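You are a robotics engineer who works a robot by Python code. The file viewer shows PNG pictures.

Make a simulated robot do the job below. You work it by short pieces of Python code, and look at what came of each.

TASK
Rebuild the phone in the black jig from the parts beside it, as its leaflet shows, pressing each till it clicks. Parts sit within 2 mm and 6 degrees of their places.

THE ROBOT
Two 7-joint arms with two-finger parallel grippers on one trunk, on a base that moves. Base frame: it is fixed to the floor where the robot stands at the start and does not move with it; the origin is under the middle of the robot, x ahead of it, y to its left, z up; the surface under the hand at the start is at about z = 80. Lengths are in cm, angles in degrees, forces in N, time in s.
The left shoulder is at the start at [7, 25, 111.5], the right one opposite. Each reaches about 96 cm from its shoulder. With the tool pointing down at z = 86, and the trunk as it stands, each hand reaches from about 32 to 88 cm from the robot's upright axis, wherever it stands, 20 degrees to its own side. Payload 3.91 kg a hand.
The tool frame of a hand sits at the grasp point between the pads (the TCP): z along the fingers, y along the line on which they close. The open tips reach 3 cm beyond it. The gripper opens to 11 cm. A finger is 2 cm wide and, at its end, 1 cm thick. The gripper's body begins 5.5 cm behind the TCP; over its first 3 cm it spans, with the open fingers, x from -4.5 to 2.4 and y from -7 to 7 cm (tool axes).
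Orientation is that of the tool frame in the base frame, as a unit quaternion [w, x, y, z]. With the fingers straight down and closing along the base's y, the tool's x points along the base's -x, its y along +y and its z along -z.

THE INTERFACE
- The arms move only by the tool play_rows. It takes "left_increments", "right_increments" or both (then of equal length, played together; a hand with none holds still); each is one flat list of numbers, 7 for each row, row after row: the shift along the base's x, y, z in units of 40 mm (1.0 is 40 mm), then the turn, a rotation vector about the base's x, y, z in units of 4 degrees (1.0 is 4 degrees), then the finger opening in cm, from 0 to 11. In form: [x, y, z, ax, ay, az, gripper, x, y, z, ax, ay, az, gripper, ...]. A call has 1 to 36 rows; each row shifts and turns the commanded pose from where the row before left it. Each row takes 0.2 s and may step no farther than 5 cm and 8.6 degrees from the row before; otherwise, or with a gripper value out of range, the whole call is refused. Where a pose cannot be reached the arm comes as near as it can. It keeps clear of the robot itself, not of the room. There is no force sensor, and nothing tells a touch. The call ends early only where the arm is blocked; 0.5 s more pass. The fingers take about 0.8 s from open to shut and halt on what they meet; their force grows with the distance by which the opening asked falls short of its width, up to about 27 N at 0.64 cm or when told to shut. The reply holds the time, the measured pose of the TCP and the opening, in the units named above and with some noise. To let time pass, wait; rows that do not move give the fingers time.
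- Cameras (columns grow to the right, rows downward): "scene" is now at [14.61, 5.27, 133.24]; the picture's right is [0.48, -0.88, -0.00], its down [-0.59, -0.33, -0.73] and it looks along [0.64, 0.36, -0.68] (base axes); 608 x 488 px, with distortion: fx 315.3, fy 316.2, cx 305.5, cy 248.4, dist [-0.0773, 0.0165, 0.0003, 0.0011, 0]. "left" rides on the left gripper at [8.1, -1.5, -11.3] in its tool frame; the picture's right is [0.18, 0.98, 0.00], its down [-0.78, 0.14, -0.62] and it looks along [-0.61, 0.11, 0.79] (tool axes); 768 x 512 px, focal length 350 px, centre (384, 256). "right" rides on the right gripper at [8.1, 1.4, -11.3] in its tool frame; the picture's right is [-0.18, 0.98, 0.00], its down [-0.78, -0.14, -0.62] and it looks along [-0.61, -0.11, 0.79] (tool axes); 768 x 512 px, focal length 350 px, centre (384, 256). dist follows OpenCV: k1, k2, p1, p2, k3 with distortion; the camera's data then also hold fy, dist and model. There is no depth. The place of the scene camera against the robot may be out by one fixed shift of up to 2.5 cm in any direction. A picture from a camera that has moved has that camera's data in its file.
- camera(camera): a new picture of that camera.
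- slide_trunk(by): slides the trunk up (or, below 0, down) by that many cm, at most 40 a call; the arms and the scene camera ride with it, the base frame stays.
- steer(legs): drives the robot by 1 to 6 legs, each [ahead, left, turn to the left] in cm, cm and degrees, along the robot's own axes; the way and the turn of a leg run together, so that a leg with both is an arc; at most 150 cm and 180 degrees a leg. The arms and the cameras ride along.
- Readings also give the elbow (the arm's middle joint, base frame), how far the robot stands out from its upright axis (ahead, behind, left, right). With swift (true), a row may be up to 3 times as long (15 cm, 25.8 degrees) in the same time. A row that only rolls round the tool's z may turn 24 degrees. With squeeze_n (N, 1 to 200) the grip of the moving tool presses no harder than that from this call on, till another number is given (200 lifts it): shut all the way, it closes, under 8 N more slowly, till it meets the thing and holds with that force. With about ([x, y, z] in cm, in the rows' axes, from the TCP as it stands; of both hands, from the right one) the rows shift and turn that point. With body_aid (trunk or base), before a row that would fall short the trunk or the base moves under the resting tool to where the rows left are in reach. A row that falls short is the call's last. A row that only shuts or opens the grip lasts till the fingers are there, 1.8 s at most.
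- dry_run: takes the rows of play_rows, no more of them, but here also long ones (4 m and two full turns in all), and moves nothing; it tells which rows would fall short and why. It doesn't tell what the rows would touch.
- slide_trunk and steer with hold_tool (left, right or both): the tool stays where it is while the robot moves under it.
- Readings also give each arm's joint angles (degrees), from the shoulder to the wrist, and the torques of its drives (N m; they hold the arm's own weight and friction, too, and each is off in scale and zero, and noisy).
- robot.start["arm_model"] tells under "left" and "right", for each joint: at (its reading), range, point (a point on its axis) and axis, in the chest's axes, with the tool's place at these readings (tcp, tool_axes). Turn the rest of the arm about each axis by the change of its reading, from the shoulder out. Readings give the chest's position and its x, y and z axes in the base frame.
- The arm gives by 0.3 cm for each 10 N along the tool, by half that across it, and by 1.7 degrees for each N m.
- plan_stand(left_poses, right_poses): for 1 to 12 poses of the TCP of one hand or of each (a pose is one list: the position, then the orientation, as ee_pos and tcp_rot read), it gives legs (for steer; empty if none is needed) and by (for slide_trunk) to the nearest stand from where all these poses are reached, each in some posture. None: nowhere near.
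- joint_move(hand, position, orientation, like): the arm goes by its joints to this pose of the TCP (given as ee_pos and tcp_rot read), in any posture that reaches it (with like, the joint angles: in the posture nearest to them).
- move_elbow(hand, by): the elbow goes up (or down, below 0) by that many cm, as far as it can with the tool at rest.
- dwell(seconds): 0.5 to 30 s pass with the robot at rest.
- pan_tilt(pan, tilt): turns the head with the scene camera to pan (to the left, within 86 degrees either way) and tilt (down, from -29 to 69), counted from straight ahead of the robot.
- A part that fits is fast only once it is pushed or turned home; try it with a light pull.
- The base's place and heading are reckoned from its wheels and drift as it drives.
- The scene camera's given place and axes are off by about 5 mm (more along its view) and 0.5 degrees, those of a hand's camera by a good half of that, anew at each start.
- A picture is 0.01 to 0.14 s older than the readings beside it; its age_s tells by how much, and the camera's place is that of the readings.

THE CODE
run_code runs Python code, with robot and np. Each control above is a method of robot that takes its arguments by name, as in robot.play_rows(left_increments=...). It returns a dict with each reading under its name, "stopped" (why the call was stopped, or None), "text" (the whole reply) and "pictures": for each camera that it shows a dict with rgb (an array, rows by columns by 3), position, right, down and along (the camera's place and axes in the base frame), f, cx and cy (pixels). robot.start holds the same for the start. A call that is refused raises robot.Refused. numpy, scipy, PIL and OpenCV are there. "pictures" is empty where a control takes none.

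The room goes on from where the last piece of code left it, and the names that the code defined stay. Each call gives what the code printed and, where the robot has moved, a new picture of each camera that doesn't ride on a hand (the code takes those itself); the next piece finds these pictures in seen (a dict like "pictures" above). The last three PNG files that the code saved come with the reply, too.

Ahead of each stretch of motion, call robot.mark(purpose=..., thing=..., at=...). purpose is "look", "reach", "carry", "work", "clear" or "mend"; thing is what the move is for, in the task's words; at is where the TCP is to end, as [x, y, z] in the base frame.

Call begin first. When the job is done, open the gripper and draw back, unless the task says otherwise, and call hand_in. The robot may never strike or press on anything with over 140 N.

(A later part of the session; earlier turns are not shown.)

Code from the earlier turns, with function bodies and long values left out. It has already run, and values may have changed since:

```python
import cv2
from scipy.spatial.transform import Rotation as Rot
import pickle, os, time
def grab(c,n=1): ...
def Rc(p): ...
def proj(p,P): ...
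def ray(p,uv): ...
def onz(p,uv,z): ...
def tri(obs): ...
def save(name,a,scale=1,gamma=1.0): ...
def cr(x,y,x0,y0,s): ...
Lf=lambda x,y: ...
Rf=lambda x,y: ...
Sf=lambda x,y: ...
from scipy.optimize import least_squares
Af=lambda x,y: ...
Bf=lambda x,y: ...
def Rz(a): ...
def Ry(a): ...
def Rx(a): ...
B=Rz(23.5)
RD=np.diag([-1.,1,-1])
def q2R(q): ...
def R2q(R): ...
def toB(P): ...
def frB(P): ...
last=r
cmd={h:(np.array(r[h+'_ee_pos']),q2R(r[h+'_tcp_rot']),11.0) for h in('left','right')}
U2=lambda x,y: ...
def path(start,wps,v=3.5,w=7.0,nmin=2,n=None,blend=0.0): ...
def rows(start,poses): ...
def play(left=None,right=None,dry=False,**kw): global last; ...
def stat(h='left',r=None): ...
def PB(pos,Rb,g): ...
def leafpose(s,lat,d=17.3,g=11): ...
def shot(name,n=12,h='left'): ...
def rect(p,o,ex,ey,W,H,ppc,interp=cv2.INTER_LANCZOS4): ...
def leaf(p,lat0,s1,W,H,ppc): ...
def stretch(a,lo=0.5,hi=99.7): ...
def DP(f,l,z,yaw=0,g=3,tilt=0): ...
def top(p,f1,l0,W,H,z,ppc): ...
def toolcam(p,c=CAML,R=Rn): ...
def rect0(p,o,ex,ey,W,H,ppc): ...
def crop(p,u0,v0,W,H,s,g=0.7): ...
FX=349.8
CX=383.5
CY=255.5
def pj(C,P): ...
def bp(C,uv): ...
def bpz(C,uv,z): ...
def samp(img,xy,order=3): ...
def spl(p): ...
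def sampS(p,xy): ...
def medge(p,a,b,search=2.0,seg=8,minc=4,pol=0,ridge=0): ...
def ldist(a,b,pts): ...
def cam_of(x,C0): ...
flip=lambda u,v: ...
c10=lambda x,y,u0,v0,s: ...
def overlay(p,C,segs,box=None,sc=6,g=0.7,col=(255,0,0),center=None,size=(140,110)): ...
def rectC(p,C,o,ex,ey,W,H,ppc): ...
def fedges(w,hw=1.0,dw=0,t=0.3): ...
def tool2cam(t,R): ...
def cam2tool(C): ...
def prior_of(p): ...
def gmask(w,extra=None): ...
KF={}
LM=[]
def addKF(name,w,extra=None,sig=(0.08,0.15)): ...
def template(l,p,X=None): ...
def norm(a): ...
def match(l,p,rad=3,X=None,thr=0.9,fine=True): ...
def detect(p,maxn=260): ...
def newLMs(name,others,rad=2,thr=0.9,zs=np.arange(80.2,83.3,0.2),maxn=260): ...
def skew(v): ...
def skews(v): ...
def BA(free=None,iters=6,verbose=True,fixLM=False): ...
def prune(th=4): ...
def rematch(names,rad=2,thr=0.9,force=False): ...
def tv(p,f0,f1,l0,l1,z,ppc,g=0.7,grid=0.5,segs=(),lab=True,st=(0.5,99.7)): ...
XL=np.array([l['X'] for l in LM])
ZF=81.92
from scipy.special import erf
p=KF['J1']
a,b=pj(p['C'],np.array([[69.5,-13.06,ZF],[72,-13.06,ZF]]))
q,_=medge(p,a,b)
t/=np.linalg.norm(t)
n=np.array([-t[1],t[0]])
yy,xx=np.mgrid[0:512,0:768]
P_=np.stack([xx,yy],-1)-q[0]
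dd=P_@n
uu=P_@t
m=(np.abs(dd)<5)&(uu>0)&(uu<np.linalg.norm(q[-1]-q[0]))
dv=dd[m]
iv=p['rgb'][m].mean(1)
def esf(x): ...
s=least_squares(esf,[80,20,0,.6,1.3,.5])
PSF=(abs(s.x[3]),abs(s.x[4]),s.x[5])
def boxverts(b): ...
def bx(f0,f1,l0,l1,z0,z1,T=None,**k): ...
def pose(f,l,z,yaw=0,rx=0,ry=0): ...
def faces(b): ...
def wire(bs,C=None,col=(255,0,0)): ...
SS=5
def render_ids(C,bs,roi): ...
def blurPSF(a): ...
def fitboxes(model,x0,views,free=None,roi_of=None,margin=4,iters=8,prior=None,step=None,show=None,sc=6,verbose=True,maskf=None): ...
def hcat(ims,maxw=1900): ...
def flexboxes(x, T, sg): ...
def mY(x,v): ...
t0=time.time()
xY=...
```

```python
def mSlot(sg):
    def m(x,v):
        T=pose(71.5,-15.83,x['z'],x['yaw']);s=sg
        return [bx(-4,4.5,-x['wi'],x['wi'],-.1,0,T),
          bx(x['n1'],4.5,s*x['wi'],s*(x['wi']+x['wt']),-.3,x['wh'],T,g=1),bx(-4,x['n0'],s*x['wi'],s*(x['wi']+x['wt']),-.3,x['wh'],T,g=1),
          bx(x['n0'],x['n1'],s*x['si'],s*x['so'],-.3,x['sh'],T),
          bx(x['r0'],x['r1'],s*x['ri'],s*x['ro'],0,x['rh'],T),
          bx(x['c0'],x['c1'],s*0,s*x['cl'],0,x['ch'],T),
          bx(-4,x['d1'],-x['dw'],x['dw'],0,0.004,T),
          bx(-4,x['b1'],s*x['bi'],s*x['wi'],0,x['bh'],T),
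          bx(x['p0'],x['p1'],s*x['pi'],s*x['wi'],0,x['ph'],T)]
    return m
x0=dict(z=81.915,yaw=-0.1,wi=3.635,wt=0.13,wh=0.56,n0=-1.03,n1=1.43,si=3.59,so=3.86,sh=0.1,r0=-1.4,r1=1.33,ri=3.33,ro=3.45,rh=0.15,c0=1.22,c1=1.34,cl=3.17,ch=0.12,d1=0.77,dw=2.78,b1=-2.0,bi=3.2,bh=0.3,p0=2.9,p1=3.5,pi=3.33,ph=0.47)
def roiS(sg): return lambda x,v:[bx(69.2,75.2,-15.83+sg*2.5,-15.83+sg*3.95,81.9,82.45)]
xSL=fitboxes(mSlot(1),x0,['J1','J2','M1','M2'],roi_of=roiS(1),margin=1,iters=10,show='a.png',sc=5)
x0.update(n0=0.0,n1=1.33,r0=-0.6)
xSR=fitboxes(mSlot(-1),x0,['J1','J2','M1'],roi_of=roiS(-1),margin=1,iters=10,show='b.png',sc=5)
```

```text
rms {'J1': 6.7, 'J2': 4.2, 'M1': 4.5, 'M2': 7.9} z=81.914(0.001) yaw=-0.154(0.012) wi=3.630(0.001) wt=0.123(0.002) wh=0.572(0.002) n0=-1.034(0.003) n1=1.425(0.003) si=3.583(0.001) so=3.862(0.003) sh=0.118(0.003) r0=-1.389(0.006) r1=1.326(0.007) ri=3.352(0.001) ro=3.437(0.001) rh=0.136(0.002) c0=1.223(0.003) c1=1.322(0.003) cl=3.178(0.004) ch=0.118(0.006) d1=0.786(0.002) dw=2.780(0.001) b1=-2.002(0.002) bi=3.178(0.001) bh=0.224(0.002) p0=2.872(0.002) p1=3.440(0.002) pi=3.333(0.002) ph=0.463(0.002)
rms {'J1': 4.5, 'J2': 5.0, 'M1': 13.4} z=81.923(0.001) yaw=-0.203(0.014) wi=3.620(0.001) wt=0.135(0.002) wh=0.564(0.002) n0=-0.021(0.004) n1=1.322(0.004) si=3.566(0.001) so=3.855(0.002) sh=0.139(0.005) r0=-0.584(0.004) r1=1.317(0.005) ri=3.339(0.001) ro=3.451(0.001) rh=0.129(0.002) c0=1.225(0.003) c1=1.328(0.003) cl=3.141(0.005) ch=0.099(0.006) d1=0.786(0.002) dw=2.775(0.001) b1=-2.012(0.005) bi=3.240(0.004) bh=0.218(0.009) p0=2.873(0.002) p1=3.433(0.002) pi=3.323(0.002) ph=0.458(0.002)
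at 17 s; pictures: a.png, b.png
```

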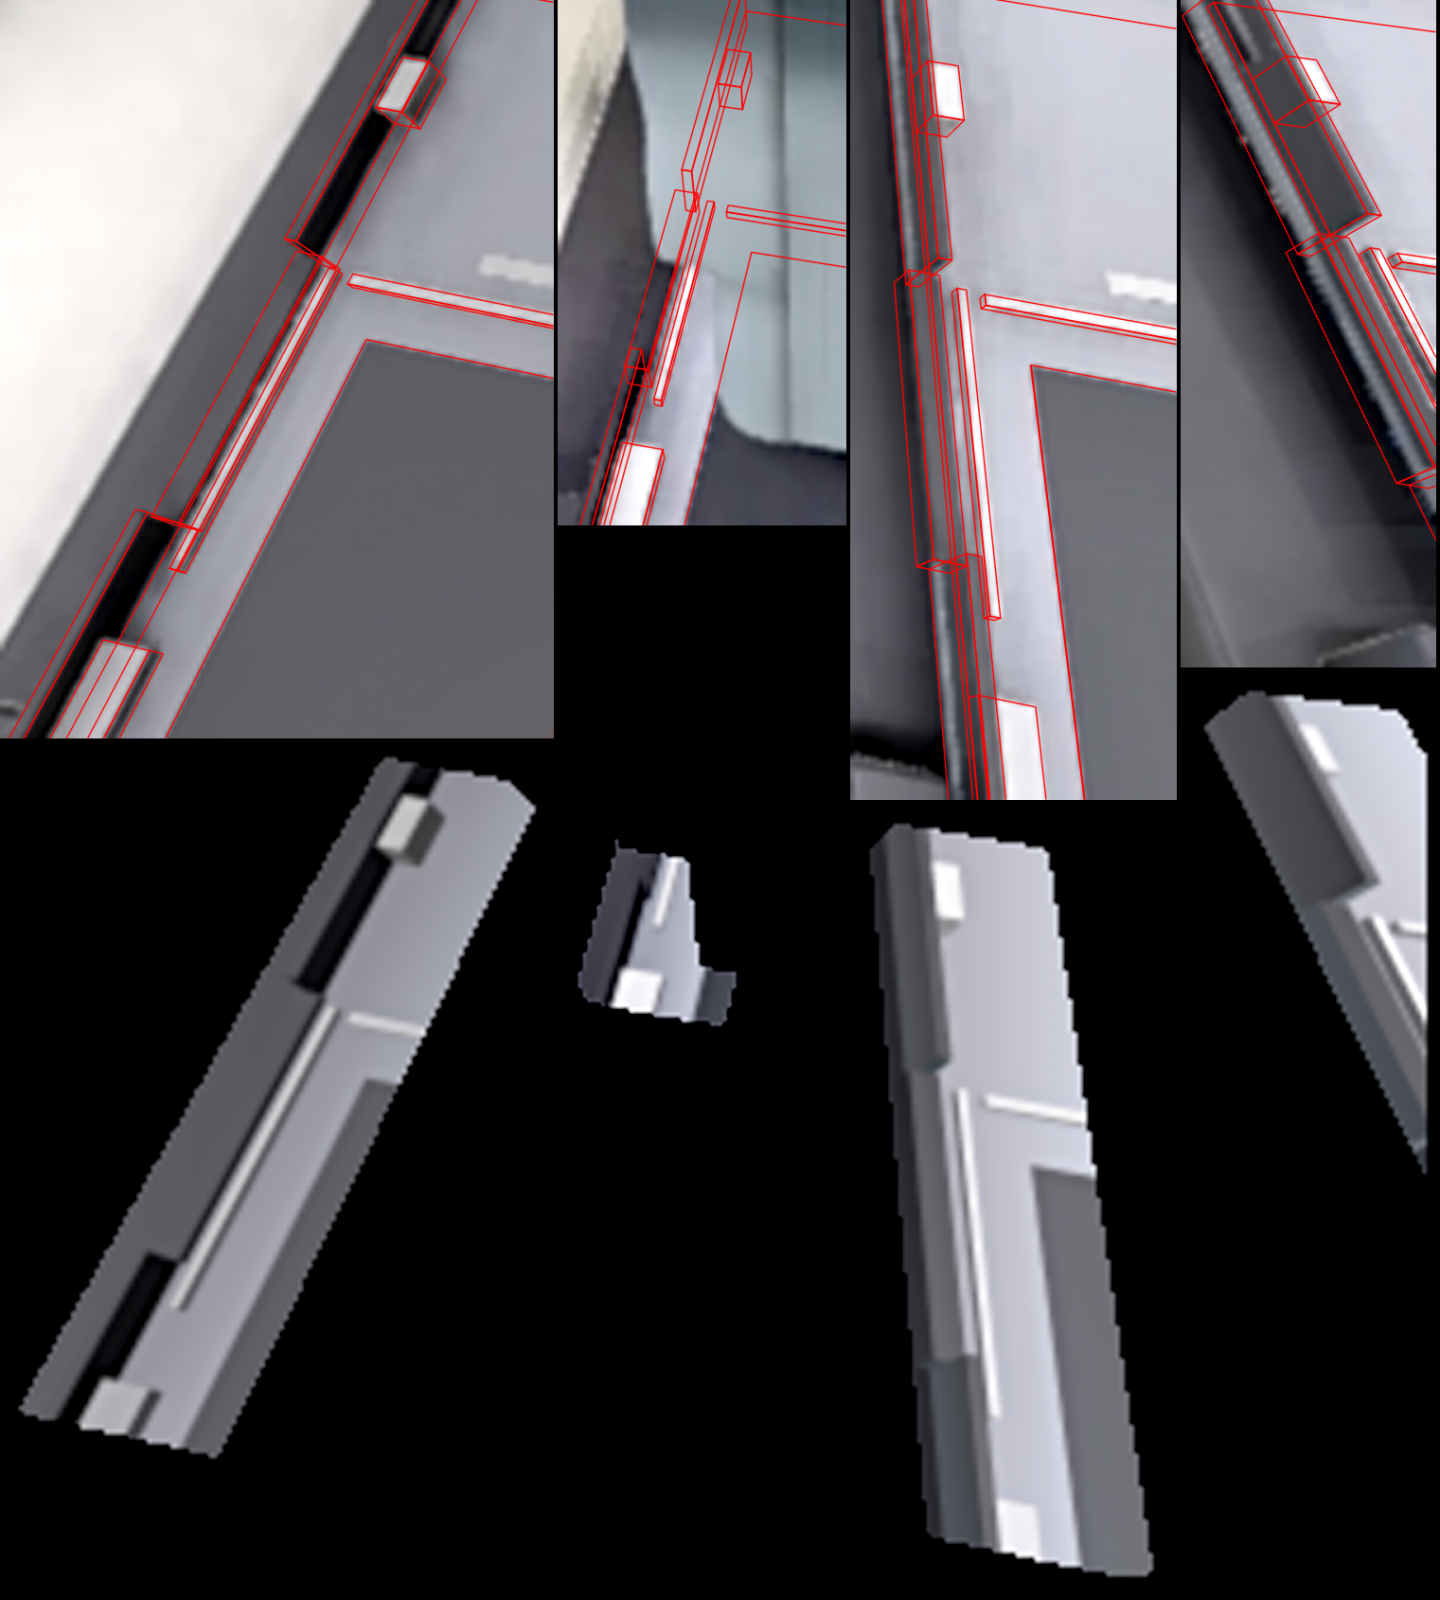

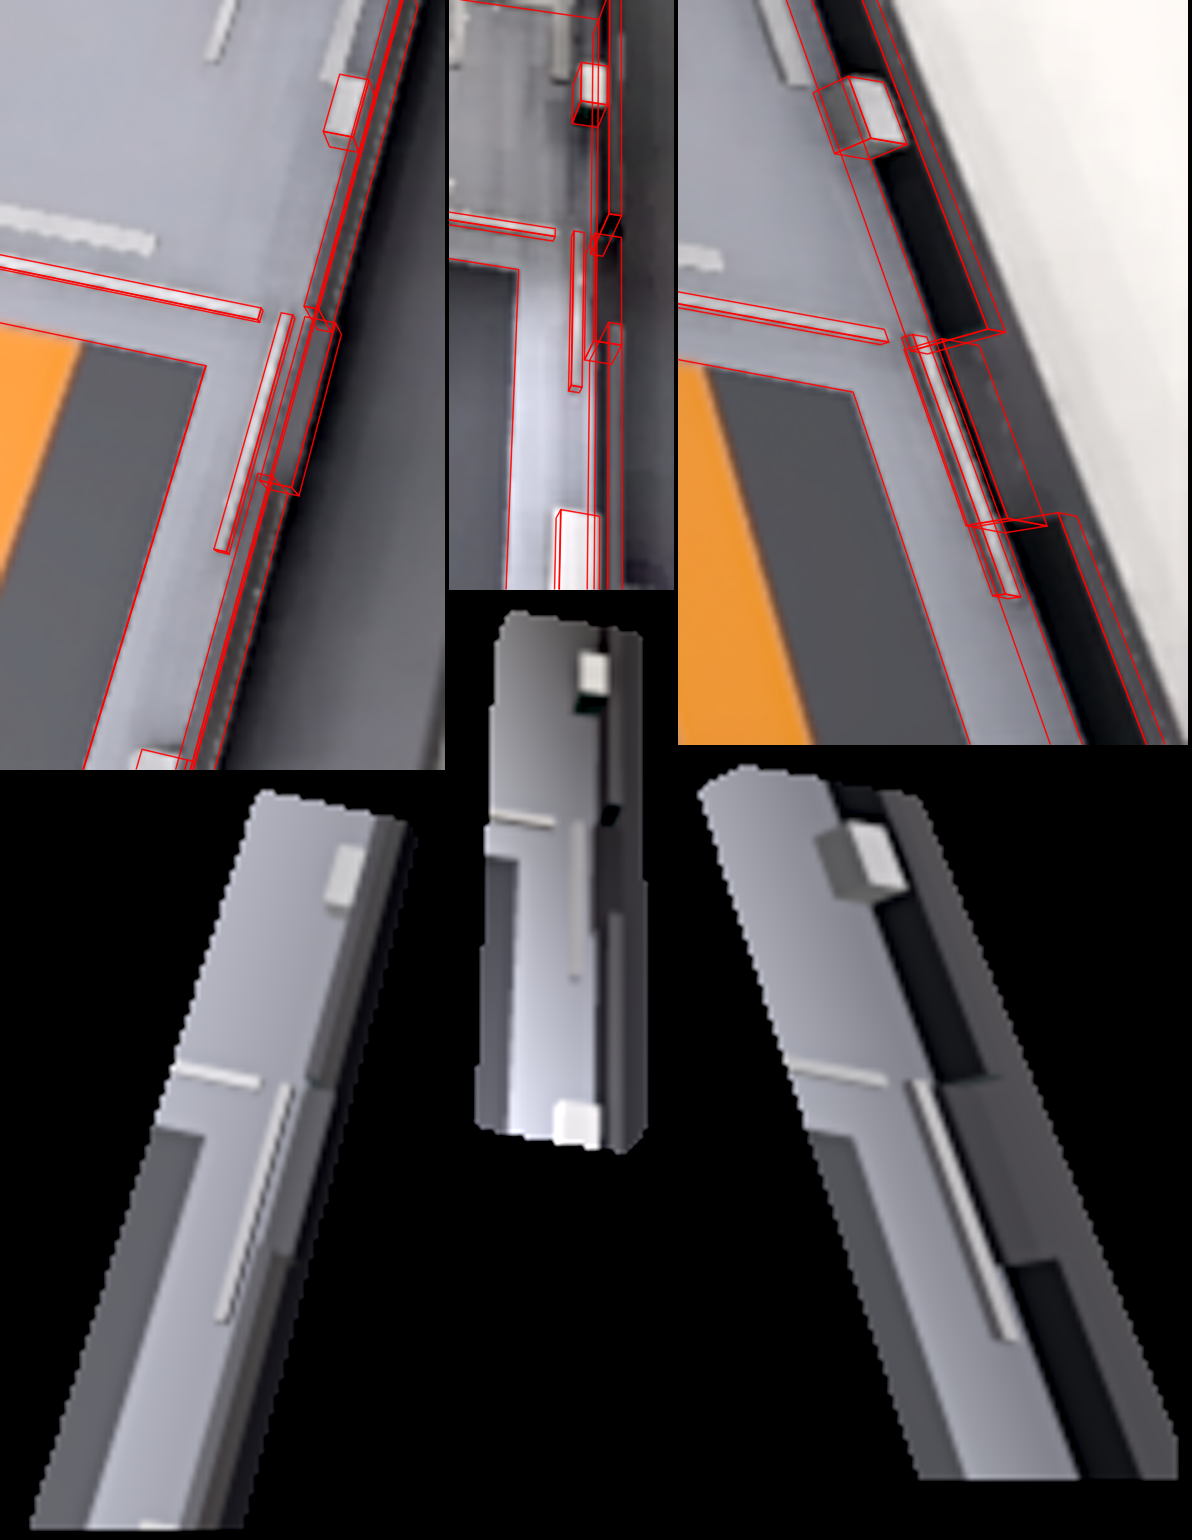

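```python
PH=pose(71.5,-15.827,81.918,-0.18)
def inP(u,v,w=0): return PH[0]+PH[1]@np.array([u,v,w],float)
def toP(X): return (np.asarray(X)-PH[0])@PH[1]
ST=dict(true=cam2tool(KF['M2']['C']),n=0,extra=None,last='M2')
def offs():
    t,R=ST['true'];c=ST['cmd'];return t-toB(c[0]),R@(B.T@c[1]).T
ST['cmd']=cmd['left']
def W2cmd(t,R,g):
    dt,dR=offs();return (frB(np.asarray(t,float)-dt),B@dR.T@R,float(g))
def TR(yaw=0,tilt=0,roll=0): return Rz(yaw)@Ry(-tilt)@Rx(roll)@RD
def tcp(tip,R): return np.asarray(tip,float)-R@np.array([0,0,3.])
def ang(R):
    e=Rot.from_matrix(R@RD.T).as_euler('ZYX',degrees=True);return np.array([e[0],-e[1],e[2]])
def mark(purpose,thing,t): robot.mark(purpose=purpose,thing=thing,at=[float(a) for a in frB(np.asarray(t,float))])
def go(wps,v=3.0,w=7.0,n=None,nmin=2,**kw):
    """wps: list of (tip position, R, grip) in the map frame"""
    P=[W2cmd(tcp(a,R),R,g) for a,R,g in wps]
    return play(path(cmd['left'],P,v=v,w=w,n=n,nmin=nmin),**kw)
def grip(g,n=1,**kw):
    c=cmd['left'];return play([(c[0],c[1],float(g))]*n,**kw)
def loc(tag='',n=10,new=False,w=None,quiet=False):
    ST['n']+=1;name='k%d%s'%(ST['n'],tag);p=shot(name,n)
    addKF(name,last['left_width'] if w is None else w,ST['extra'])
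    for rad in(4,1):
        for l in LM:
            if l['alive']:
                l['obs'].pop(name,None);m=match(l,p,rad,thr=0.92)
                if m is not None: l['obs'][name]=m
        BA([name],verbose=False,fixLM=(rad==4),iters=5)
    for l in LM:
        if l.get('res',{}).get(name,0)>3: l['obs'].pop(name,None)
    BA([name],verbose=False,iters=3)
    res=[l['res'][name] for l in LM if name in l['obs'] and name in l.get('res',{})]
    t,R=cam2tool(p['C']);pred=toB(cmd['left'][0])+offs()[0];ST.update(true=(t,R),cmd=cmd['left'],last=name)
    tip=t+R@[0,0,3.];p['tip']=tip;p['R']=R
    if not quiet: print(name,'n',len(res),'chi %.2f'%np.median(res),'tip',tip.round(3),'P',toP(tip).round(3),'ypr',ang(R).round(2),'| vs pred',(t-pred).round(3),'vs prior',(t-p['prior'][0]).round(2),'w',last['left_width'],'t',last['time'])
    if new: grow(name)
    return name
def grow(name,k=4,maxn=150):
    p=KF[name];c=p['C'][1]
    o=sorted([n for n in KF if n!=name and np.linalg.norm(KF[n]['C'][1]-c)>3 and not KF[n].get('skip')],key=lambda n:np.linalg.norm(KF[n]['C'][1]-c)+10*np.linalg.norm(KF[n]['C'][0]-p['C'][0])-0.03*KF[n]['idx'])
    sel=[]
    for n in o:
        if all(np.linalg.norm(KF[n]['C'][1]-KF[m]['C'][1])>2 for m in sel): sel.append(n)
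        if len(sel)>=k: break
    nn_=newLMs(name,sel,rad=1,thr=0.93,zs=np.arange(80.3,83.1,0.15),maxn=maxn);BA([name],verbose=False,iters=4);prune(2.5)
    print('new landmarks',nn_,sel,len(LM))
def kill(f0,f1,l0,l1,z0=80.6):
    for l in LM:
        X=l['X']
        if f0<X[0]<f1 and l0<X[1]<l1 and X[2]>z0: l['alive']=False
def view(name=None,sc=8,size=(170,130),segs=(),g=0.7,center=None):
    p=KF[name or ST['last']];t,R=cam2tool(p['C'])
    return overlay(p,p['C'],segs,center=t+R@[0,0,3.] if center is None else center,size=size,sc=sc,g=g)
TY=pose(xY['f'],xY['l'],xY['z'],xY['yaw'])
gp=TY[0]+TY[1]@[1.585,0,0.2];Rg=TR(-0.25)
mark('reach','yellow key flex',tcp(gp,Rg))
go([(gp+[0,0,0.7],Rg,0.8),(gp,Rg,0.8)],v=0.6);print(gp)
loc();save('a.png',view())
```

```text
[69.77841582  5.12726866 81.28954191]
k1 n 46 chi 0.55 tip [69.679  5.04  81.278] P [-1.887 20.862 -0.64 ] ypr [-0.15  0.   -0.17] | vs pred [-0.1   -0.078 -0.012] vs prior [ 0.06 -0.19 -0.03] w 0.8 t 18.8
at 19 s; pictures: scene, a.png
```

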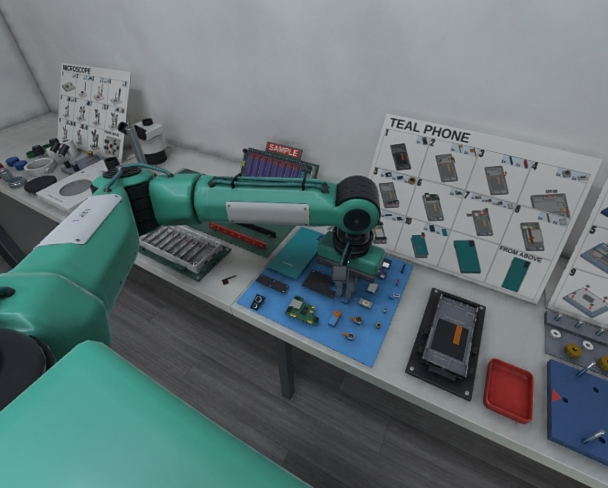

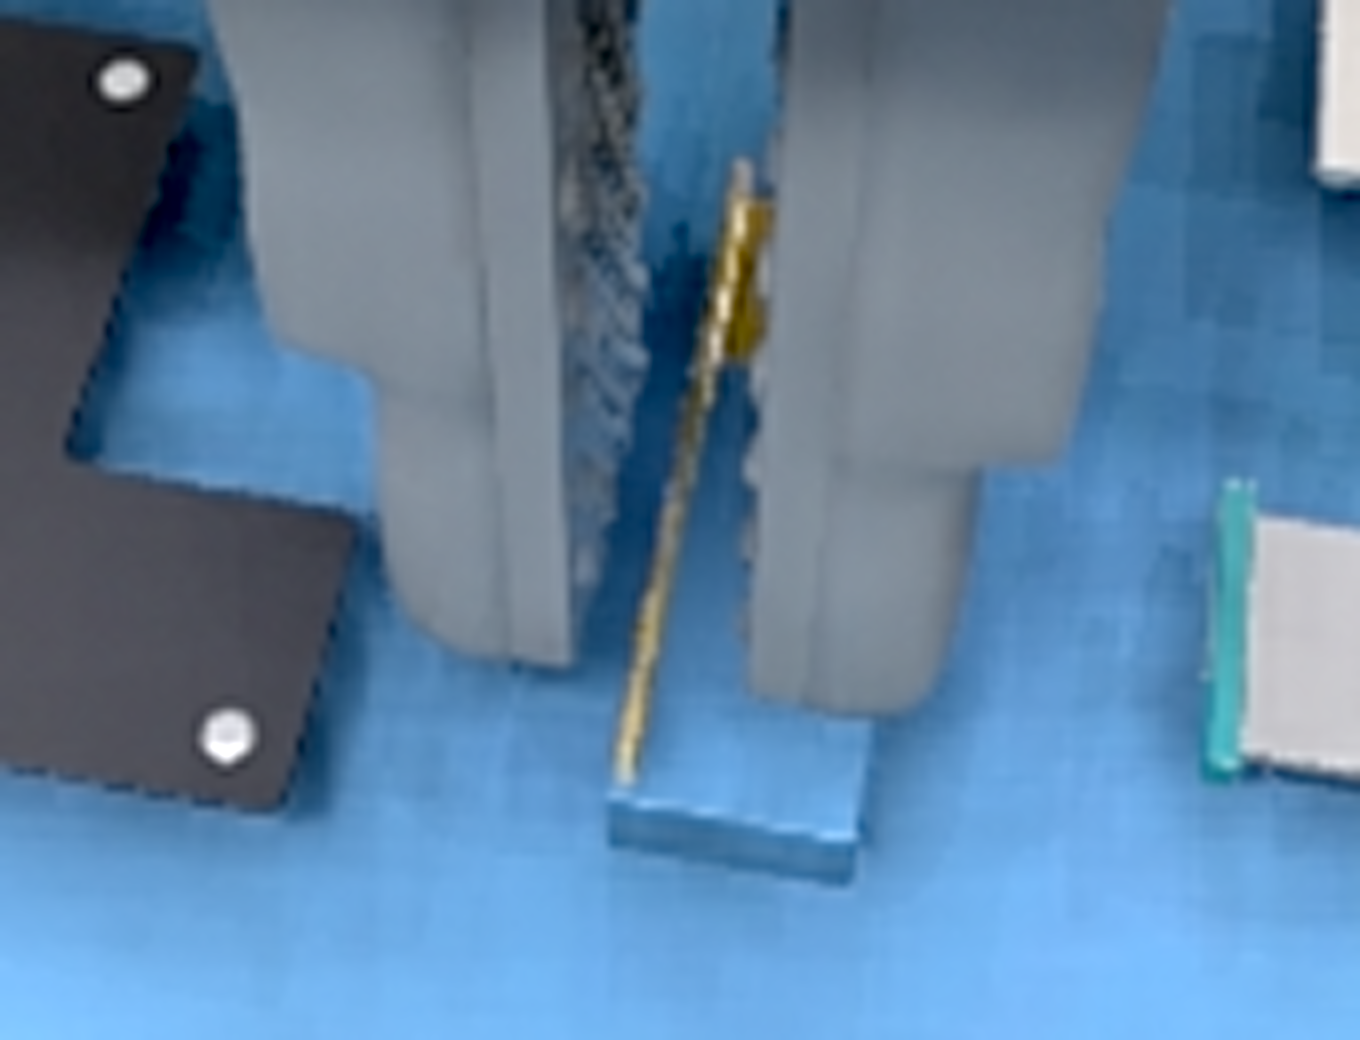

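```python
grow(ST['last'])
go([(gp,Rg,0.42)],n=1)
loc();save('a.png',view())
```

```text
new landmarks 3 ['M1', 'J2', 'J1', 'C'] 535
k2 n 54 chi 0.64 tip [69.785  5.155 81.293] P [-1.781 20.976 -0.625] ypr [-0.12  0.16 -0.01] | vs pred [-0.002  0.028  0.003] vs prior [ 0.04 -0.14  0.04] w 0.46 t 19.5
at 20 s; pictures: scene, a.png
```

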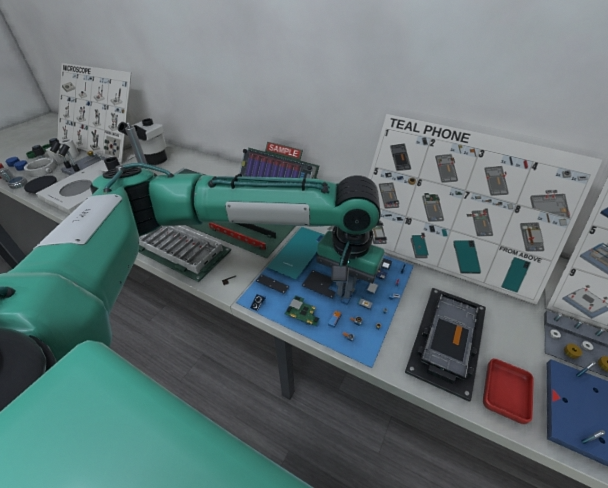

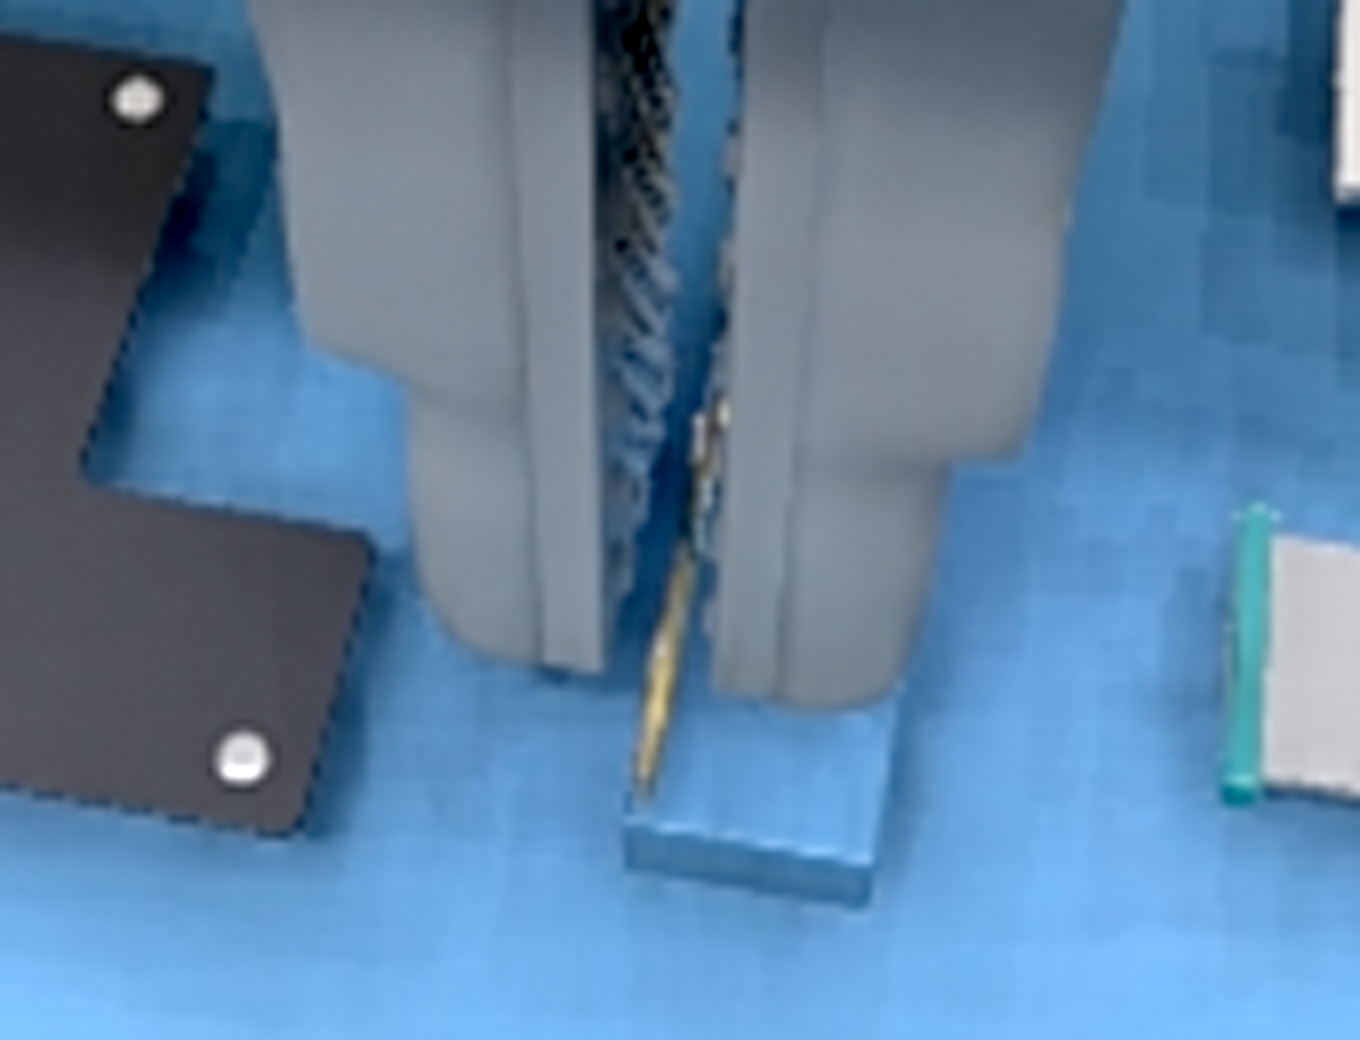

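```python
grip(0.02)
loc();stat();save('a.png',view())
```

```text
k3 n 58 chi 0.55 tip [69.83   5.19  81.308] P [-1.736 21.011 -0.61 ] ypr [-0.13  0.04 -0.  ] | vs pred [0.051 0.034 0.016] vs prior [ 0.06 -0.08  0.09] w 0.0 t 20.1
left t 20.1 pos [69.75  5.28 84.15] err [ 0.17 -0.34 -0.08] rot err [-0.05  0.05  0.04] w 0.0 q [73.1, 43.5, -81.3, 111.7, 77.3, -91.6, 67.5] tq [21.91, 2.11, 9.8, 2.04, -0.18, -0.22, 0.02]
at 20 s; pictures: scene, a.png
```

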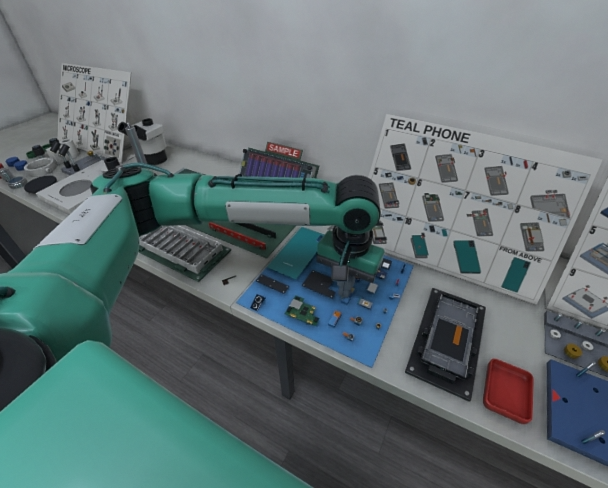

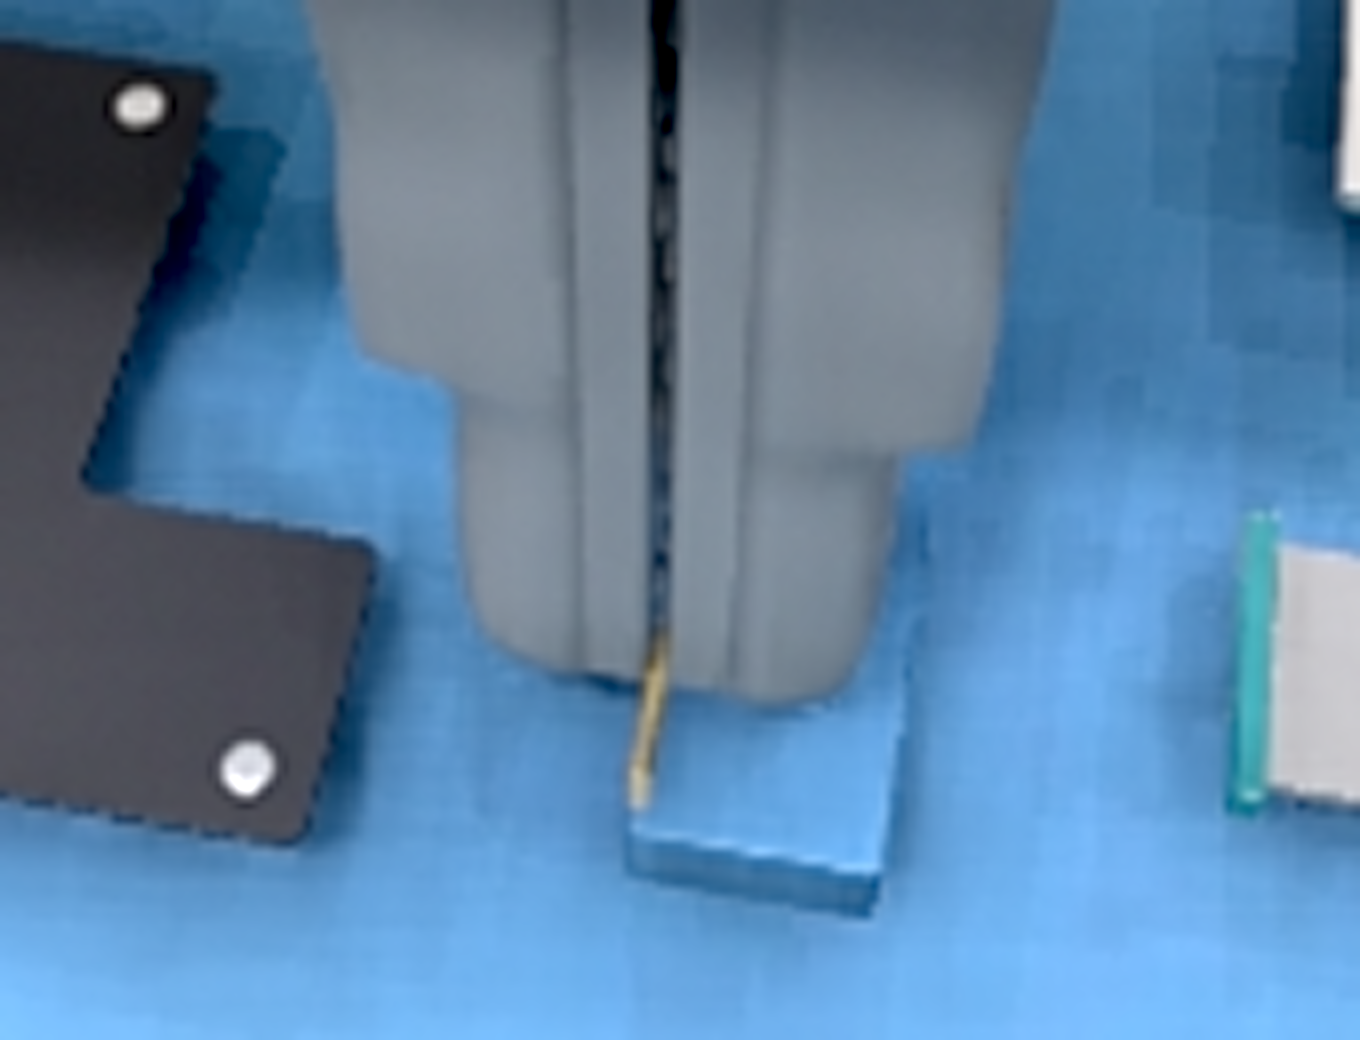

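```python
def held(name,T):
    t,R=cam2tool(KF[name]['C']);return (R.T@(T[0]-t),R.T@T[1])
def world(name,Th):
    t,R=cam2tool(KF[name]['C']);return (t+R@Th[0],R@Th[1])
kill(67.8,72.4,3.6,5.4,80.9)
mark('carry','yellow key flex',tcp(inP(0.2,3.51,0.2),Rg))
tip=KF[ST['last']]['tip']
go([(tip+[0,0,0.6],Rg,0.02),(tip+[0.1,-0.8,1.9],Rg,0.02)],v=1.0)
loc();stat();save('a.png',view())
```

```text
k4 n 79 chi 0.54 tip [69.893  4.364 83.275] P [-1.671 20.186  1.357] ypr [-0.13  0.12  0.03] | vs pred [-0.043 -0.028  0.066] vs prior [ 0.15 -0.1   0.01] w 0.0 t 21.4
left t 21.4 pos [69.78  4.5  86.28] err [ 0.1  -0.33  0.15] rot err [-0.05  0.01  0.16] w 0.0 q [74.7, 42.4, -80.1, 111.8, 79.0, -93.5, 68.6] tq [22.12, 1.74, 9.86, 1.9, -0.15, -0.18, 0.0]
at 21 s; pictures: scene, a.png
```

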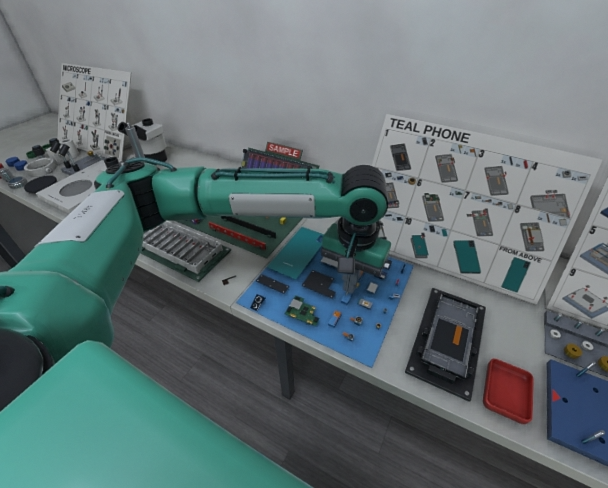

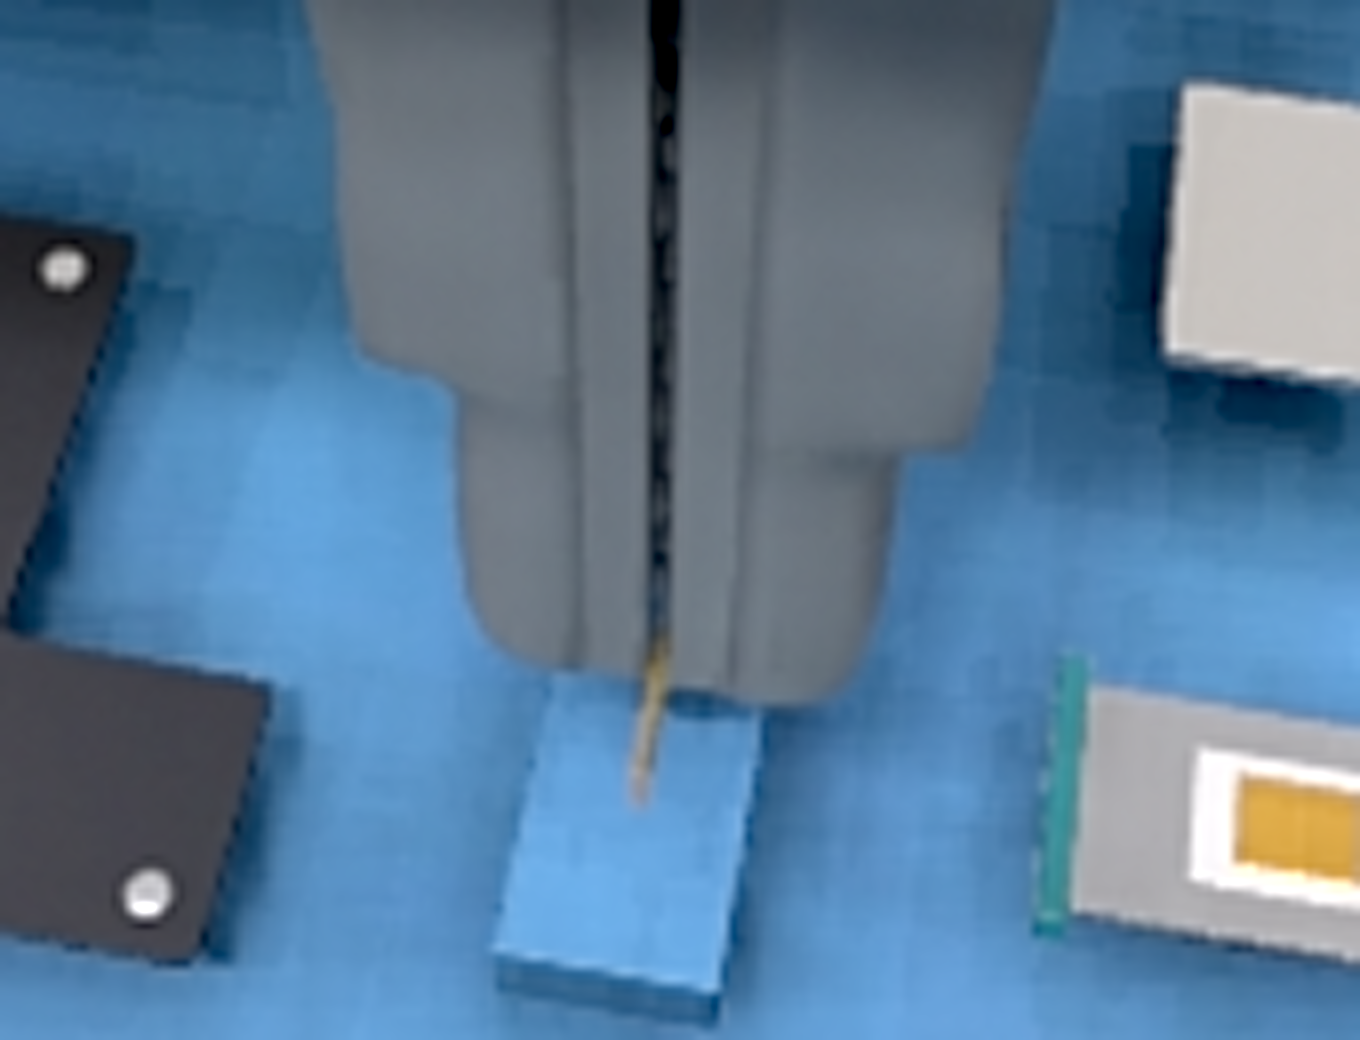

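```python
TYg=pose(xY['f'],5.19,xY['z'],-0.13);HY=held('k3',TYg);print(HY[0])
def inhand(boxes,Th,name,free=('y',),**kw):
    def m(x,v):
        T=(Th[0]+np.array([x['x'],x['y'],x['z']]),Rz(x['yaw'])@Ry(x['ry'])@Rx(x['rx'])@Th[1]);return boxes(world(v,T))
    x=fitboxes(m,dict(x=0,y=0,z=0,yaw=0,rx=0,ry=0),[name] if isinstance(name,str) else name,free=list(free),**kw)
    return (Th[0]+np.array([x['x'],x['y'],x['z']]),Rz(x['yaw'])@Ry(x['ry'])@Rx(x['rx'])@Th[1])
H2=inhand(lambda T:flexboxes(xY,T,-1),HY,'k4',free=('x','y'),margin=3,show='b.png',sc=8)
def toolfor(Th,T):
    R=T[1]@Th[1].T;t=T[0]-R@Th[0];return t+R@[0,0,3.],R
def seat(u,v,w,yaw=0): return (inP(u,v,w),PH[1]@Rz(yaw))
SY=seat(-1.389,3.511,0)
tipS,RS=toolfor(HY,SY);print(toP(tipS),ang(RS))
mark('carry','yellow key flex',tcp(tipS,RS))
go([(tipS+[0,3,1.4],RS,0.02),(tipS+[0,-0.05,0.8],RS,0.02)],v=2.5)
loc(new=True);stat();save('a.png',view())
```

```text
[ 1.63628722 -0.00327348  3.21771635]
rms {'k4': 6.1} x=0.004(0.020) y=0.003(0.009)
[0.24712898 3.51443176 0.21889987] [-0.17509362  0.04145316 -0.00478334]
k5 n 111 chi 0.69 tip [ 71.708 -12.3    82.941] P [0.197 3.528 1.023] ypr [-0.17  0.03  0.07] | vs pred [-0.049  0.059  0.004] vs prior [ 0.04 -0.04  0.02] w 0.0 t 23.6
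new landmarks 109 ['J2', 'M1', 'J1', 'k4'] 634
left t 23.6 pos [ 71.62 -12.27  85.85] err [ 0.07 -0.37  0.06] rot err [ 0.1  -0.09  0.2 ] w 0.0 q [75.5, 18.5, -81.7, 97.3, 76.5, -95.2, 77.8] tq [24.57, -0.56, 10.16, 2.34, -0.3, -0.15, 0.08]
at 24 s; pictures: scene, b.png, a.png
```

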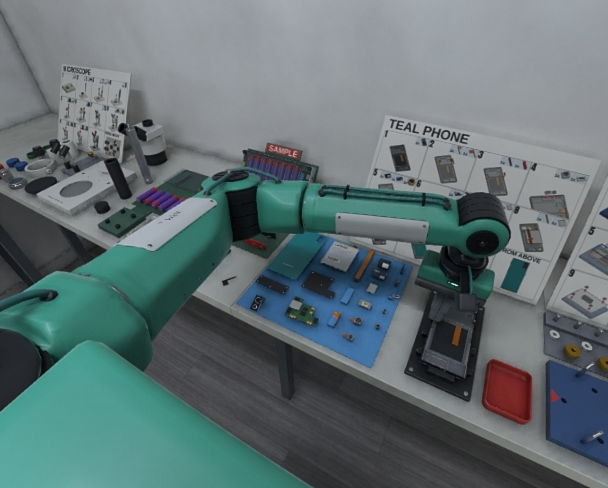

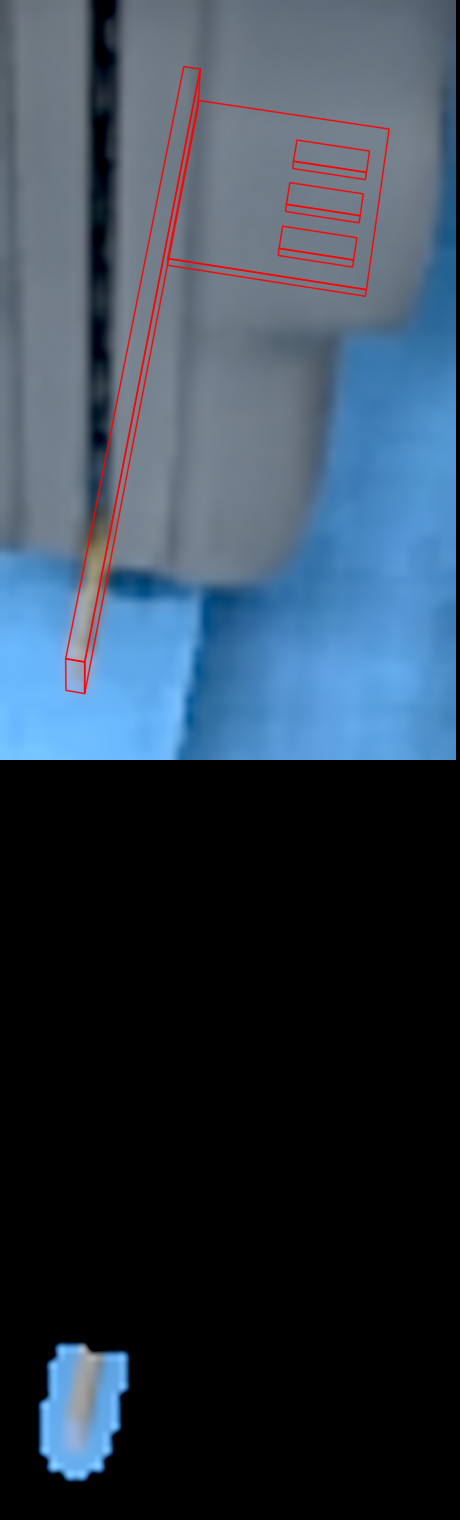

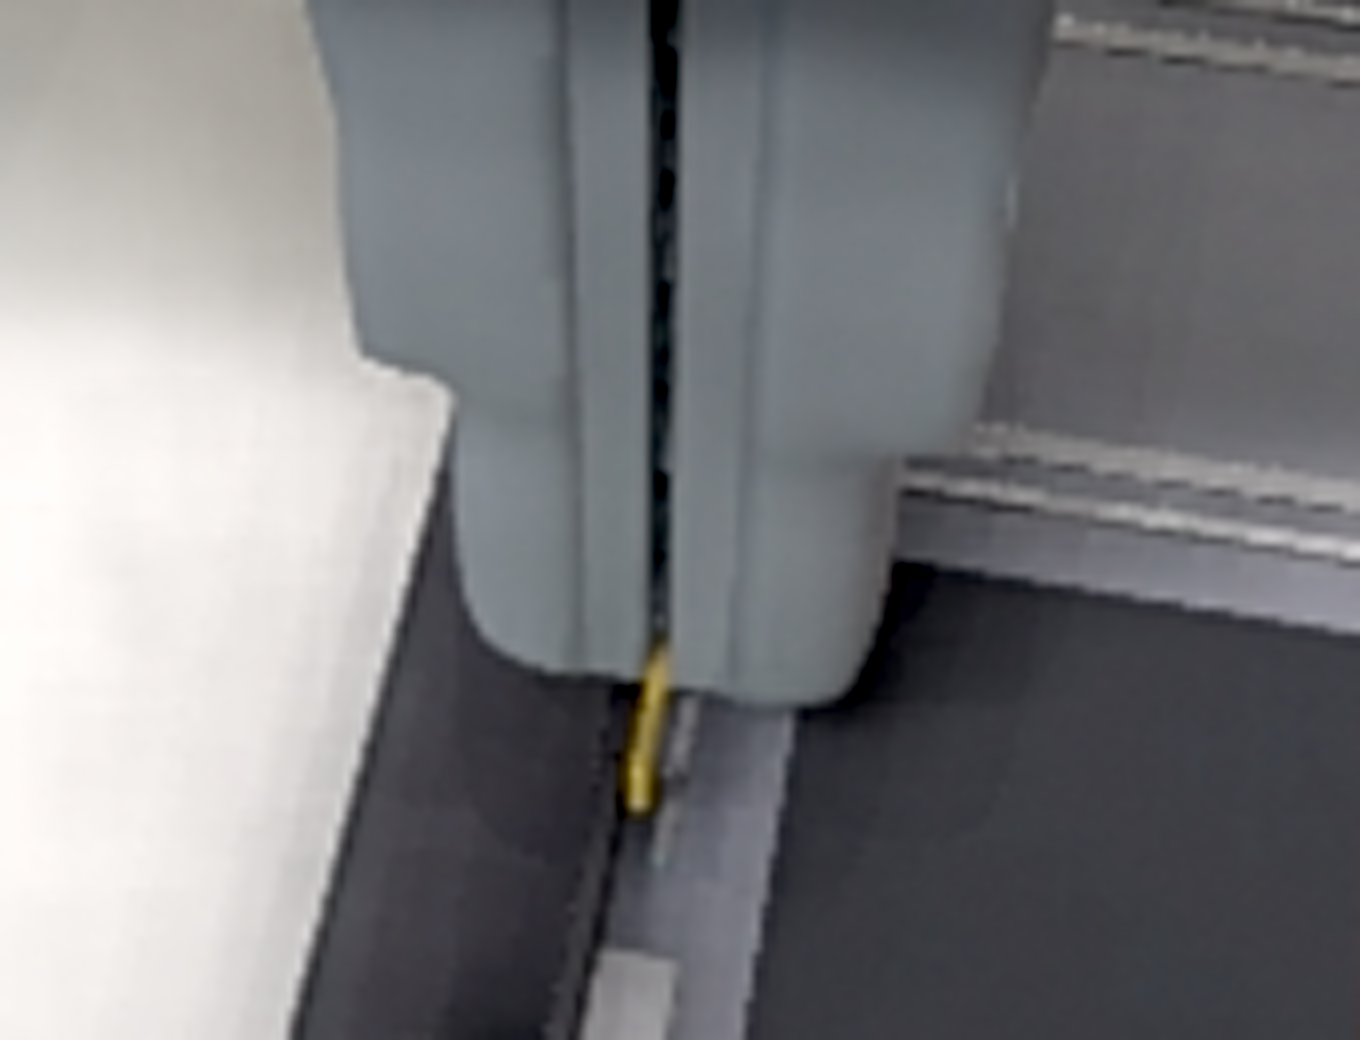

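```python
def slow(tip,R,g,n=3,rest=1,**kw):
    P=W2cmd(tcp(tip,R),R,g);ps=path(cmd['left'],[P],n=n);ps=[(a,b,float(g)) for a,b,_ in ps]
    return play(ps+[ps[-1]]*rest,**kw)
slow(tipS+[0,-0.01,0.21],RS,0.02)
loc();save('a.png',view())
```

```text
k6 n 182 chi 0.62 tip [ 71.861 -12.315  82.343] P [0.35  3.513 0.425] ypr [-0.22  0.08  0.01] | vs pred [ 0.101  0.008 -0.004] vs prior [ 0.03 -0.    0.06] w 0.0 t 24.6
at 25 s; pictures: scene, a.png
```

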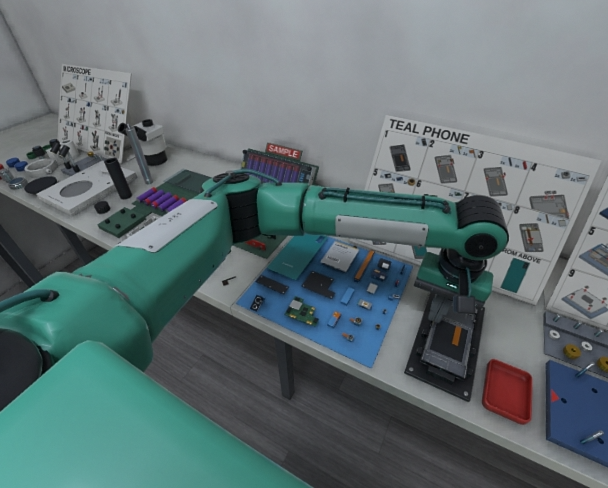

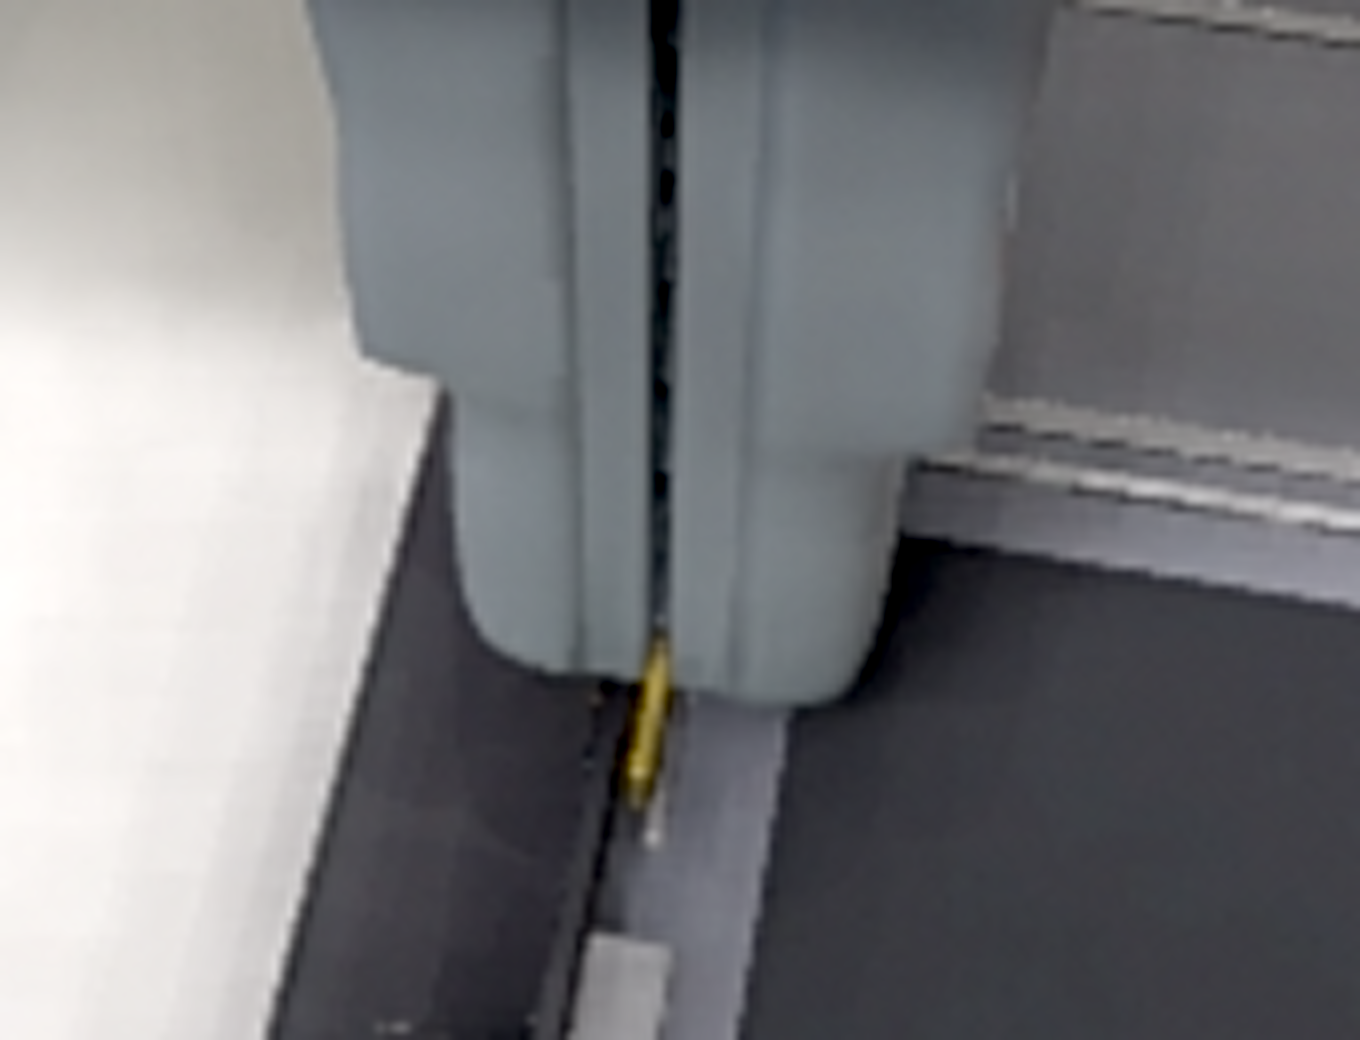

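```python
slow(tipS+[0.025,0,0.03],RS,0.02)
loc();stat();save('a.png',view())
```

```text
k7 n 185 chi 0.66 tip [ 71.764 -12.284  82.277] P [0.253 3.544 0.359] ypr [-0.21  0.1  -0.01] | vs pred [-0.022  0.029  0.111] vs prior [ 0.09  0.   -0.06] w 0.0 t 25.5
left t 25.5 pos [ 71.74 -12.32  85.27] err [ 0.21 -0.4   0.25] rot err [ 0.07 -0.09  0.16] w 0.0 q [75.0, 18.5, -82.0, 97.1, 75.9, -94.7, 77.5] tq [24.77, -0.76, 9.84, 2.12, -0.16, -0.26, 0.02]
at 26 s; pictures: scene, a.png
```

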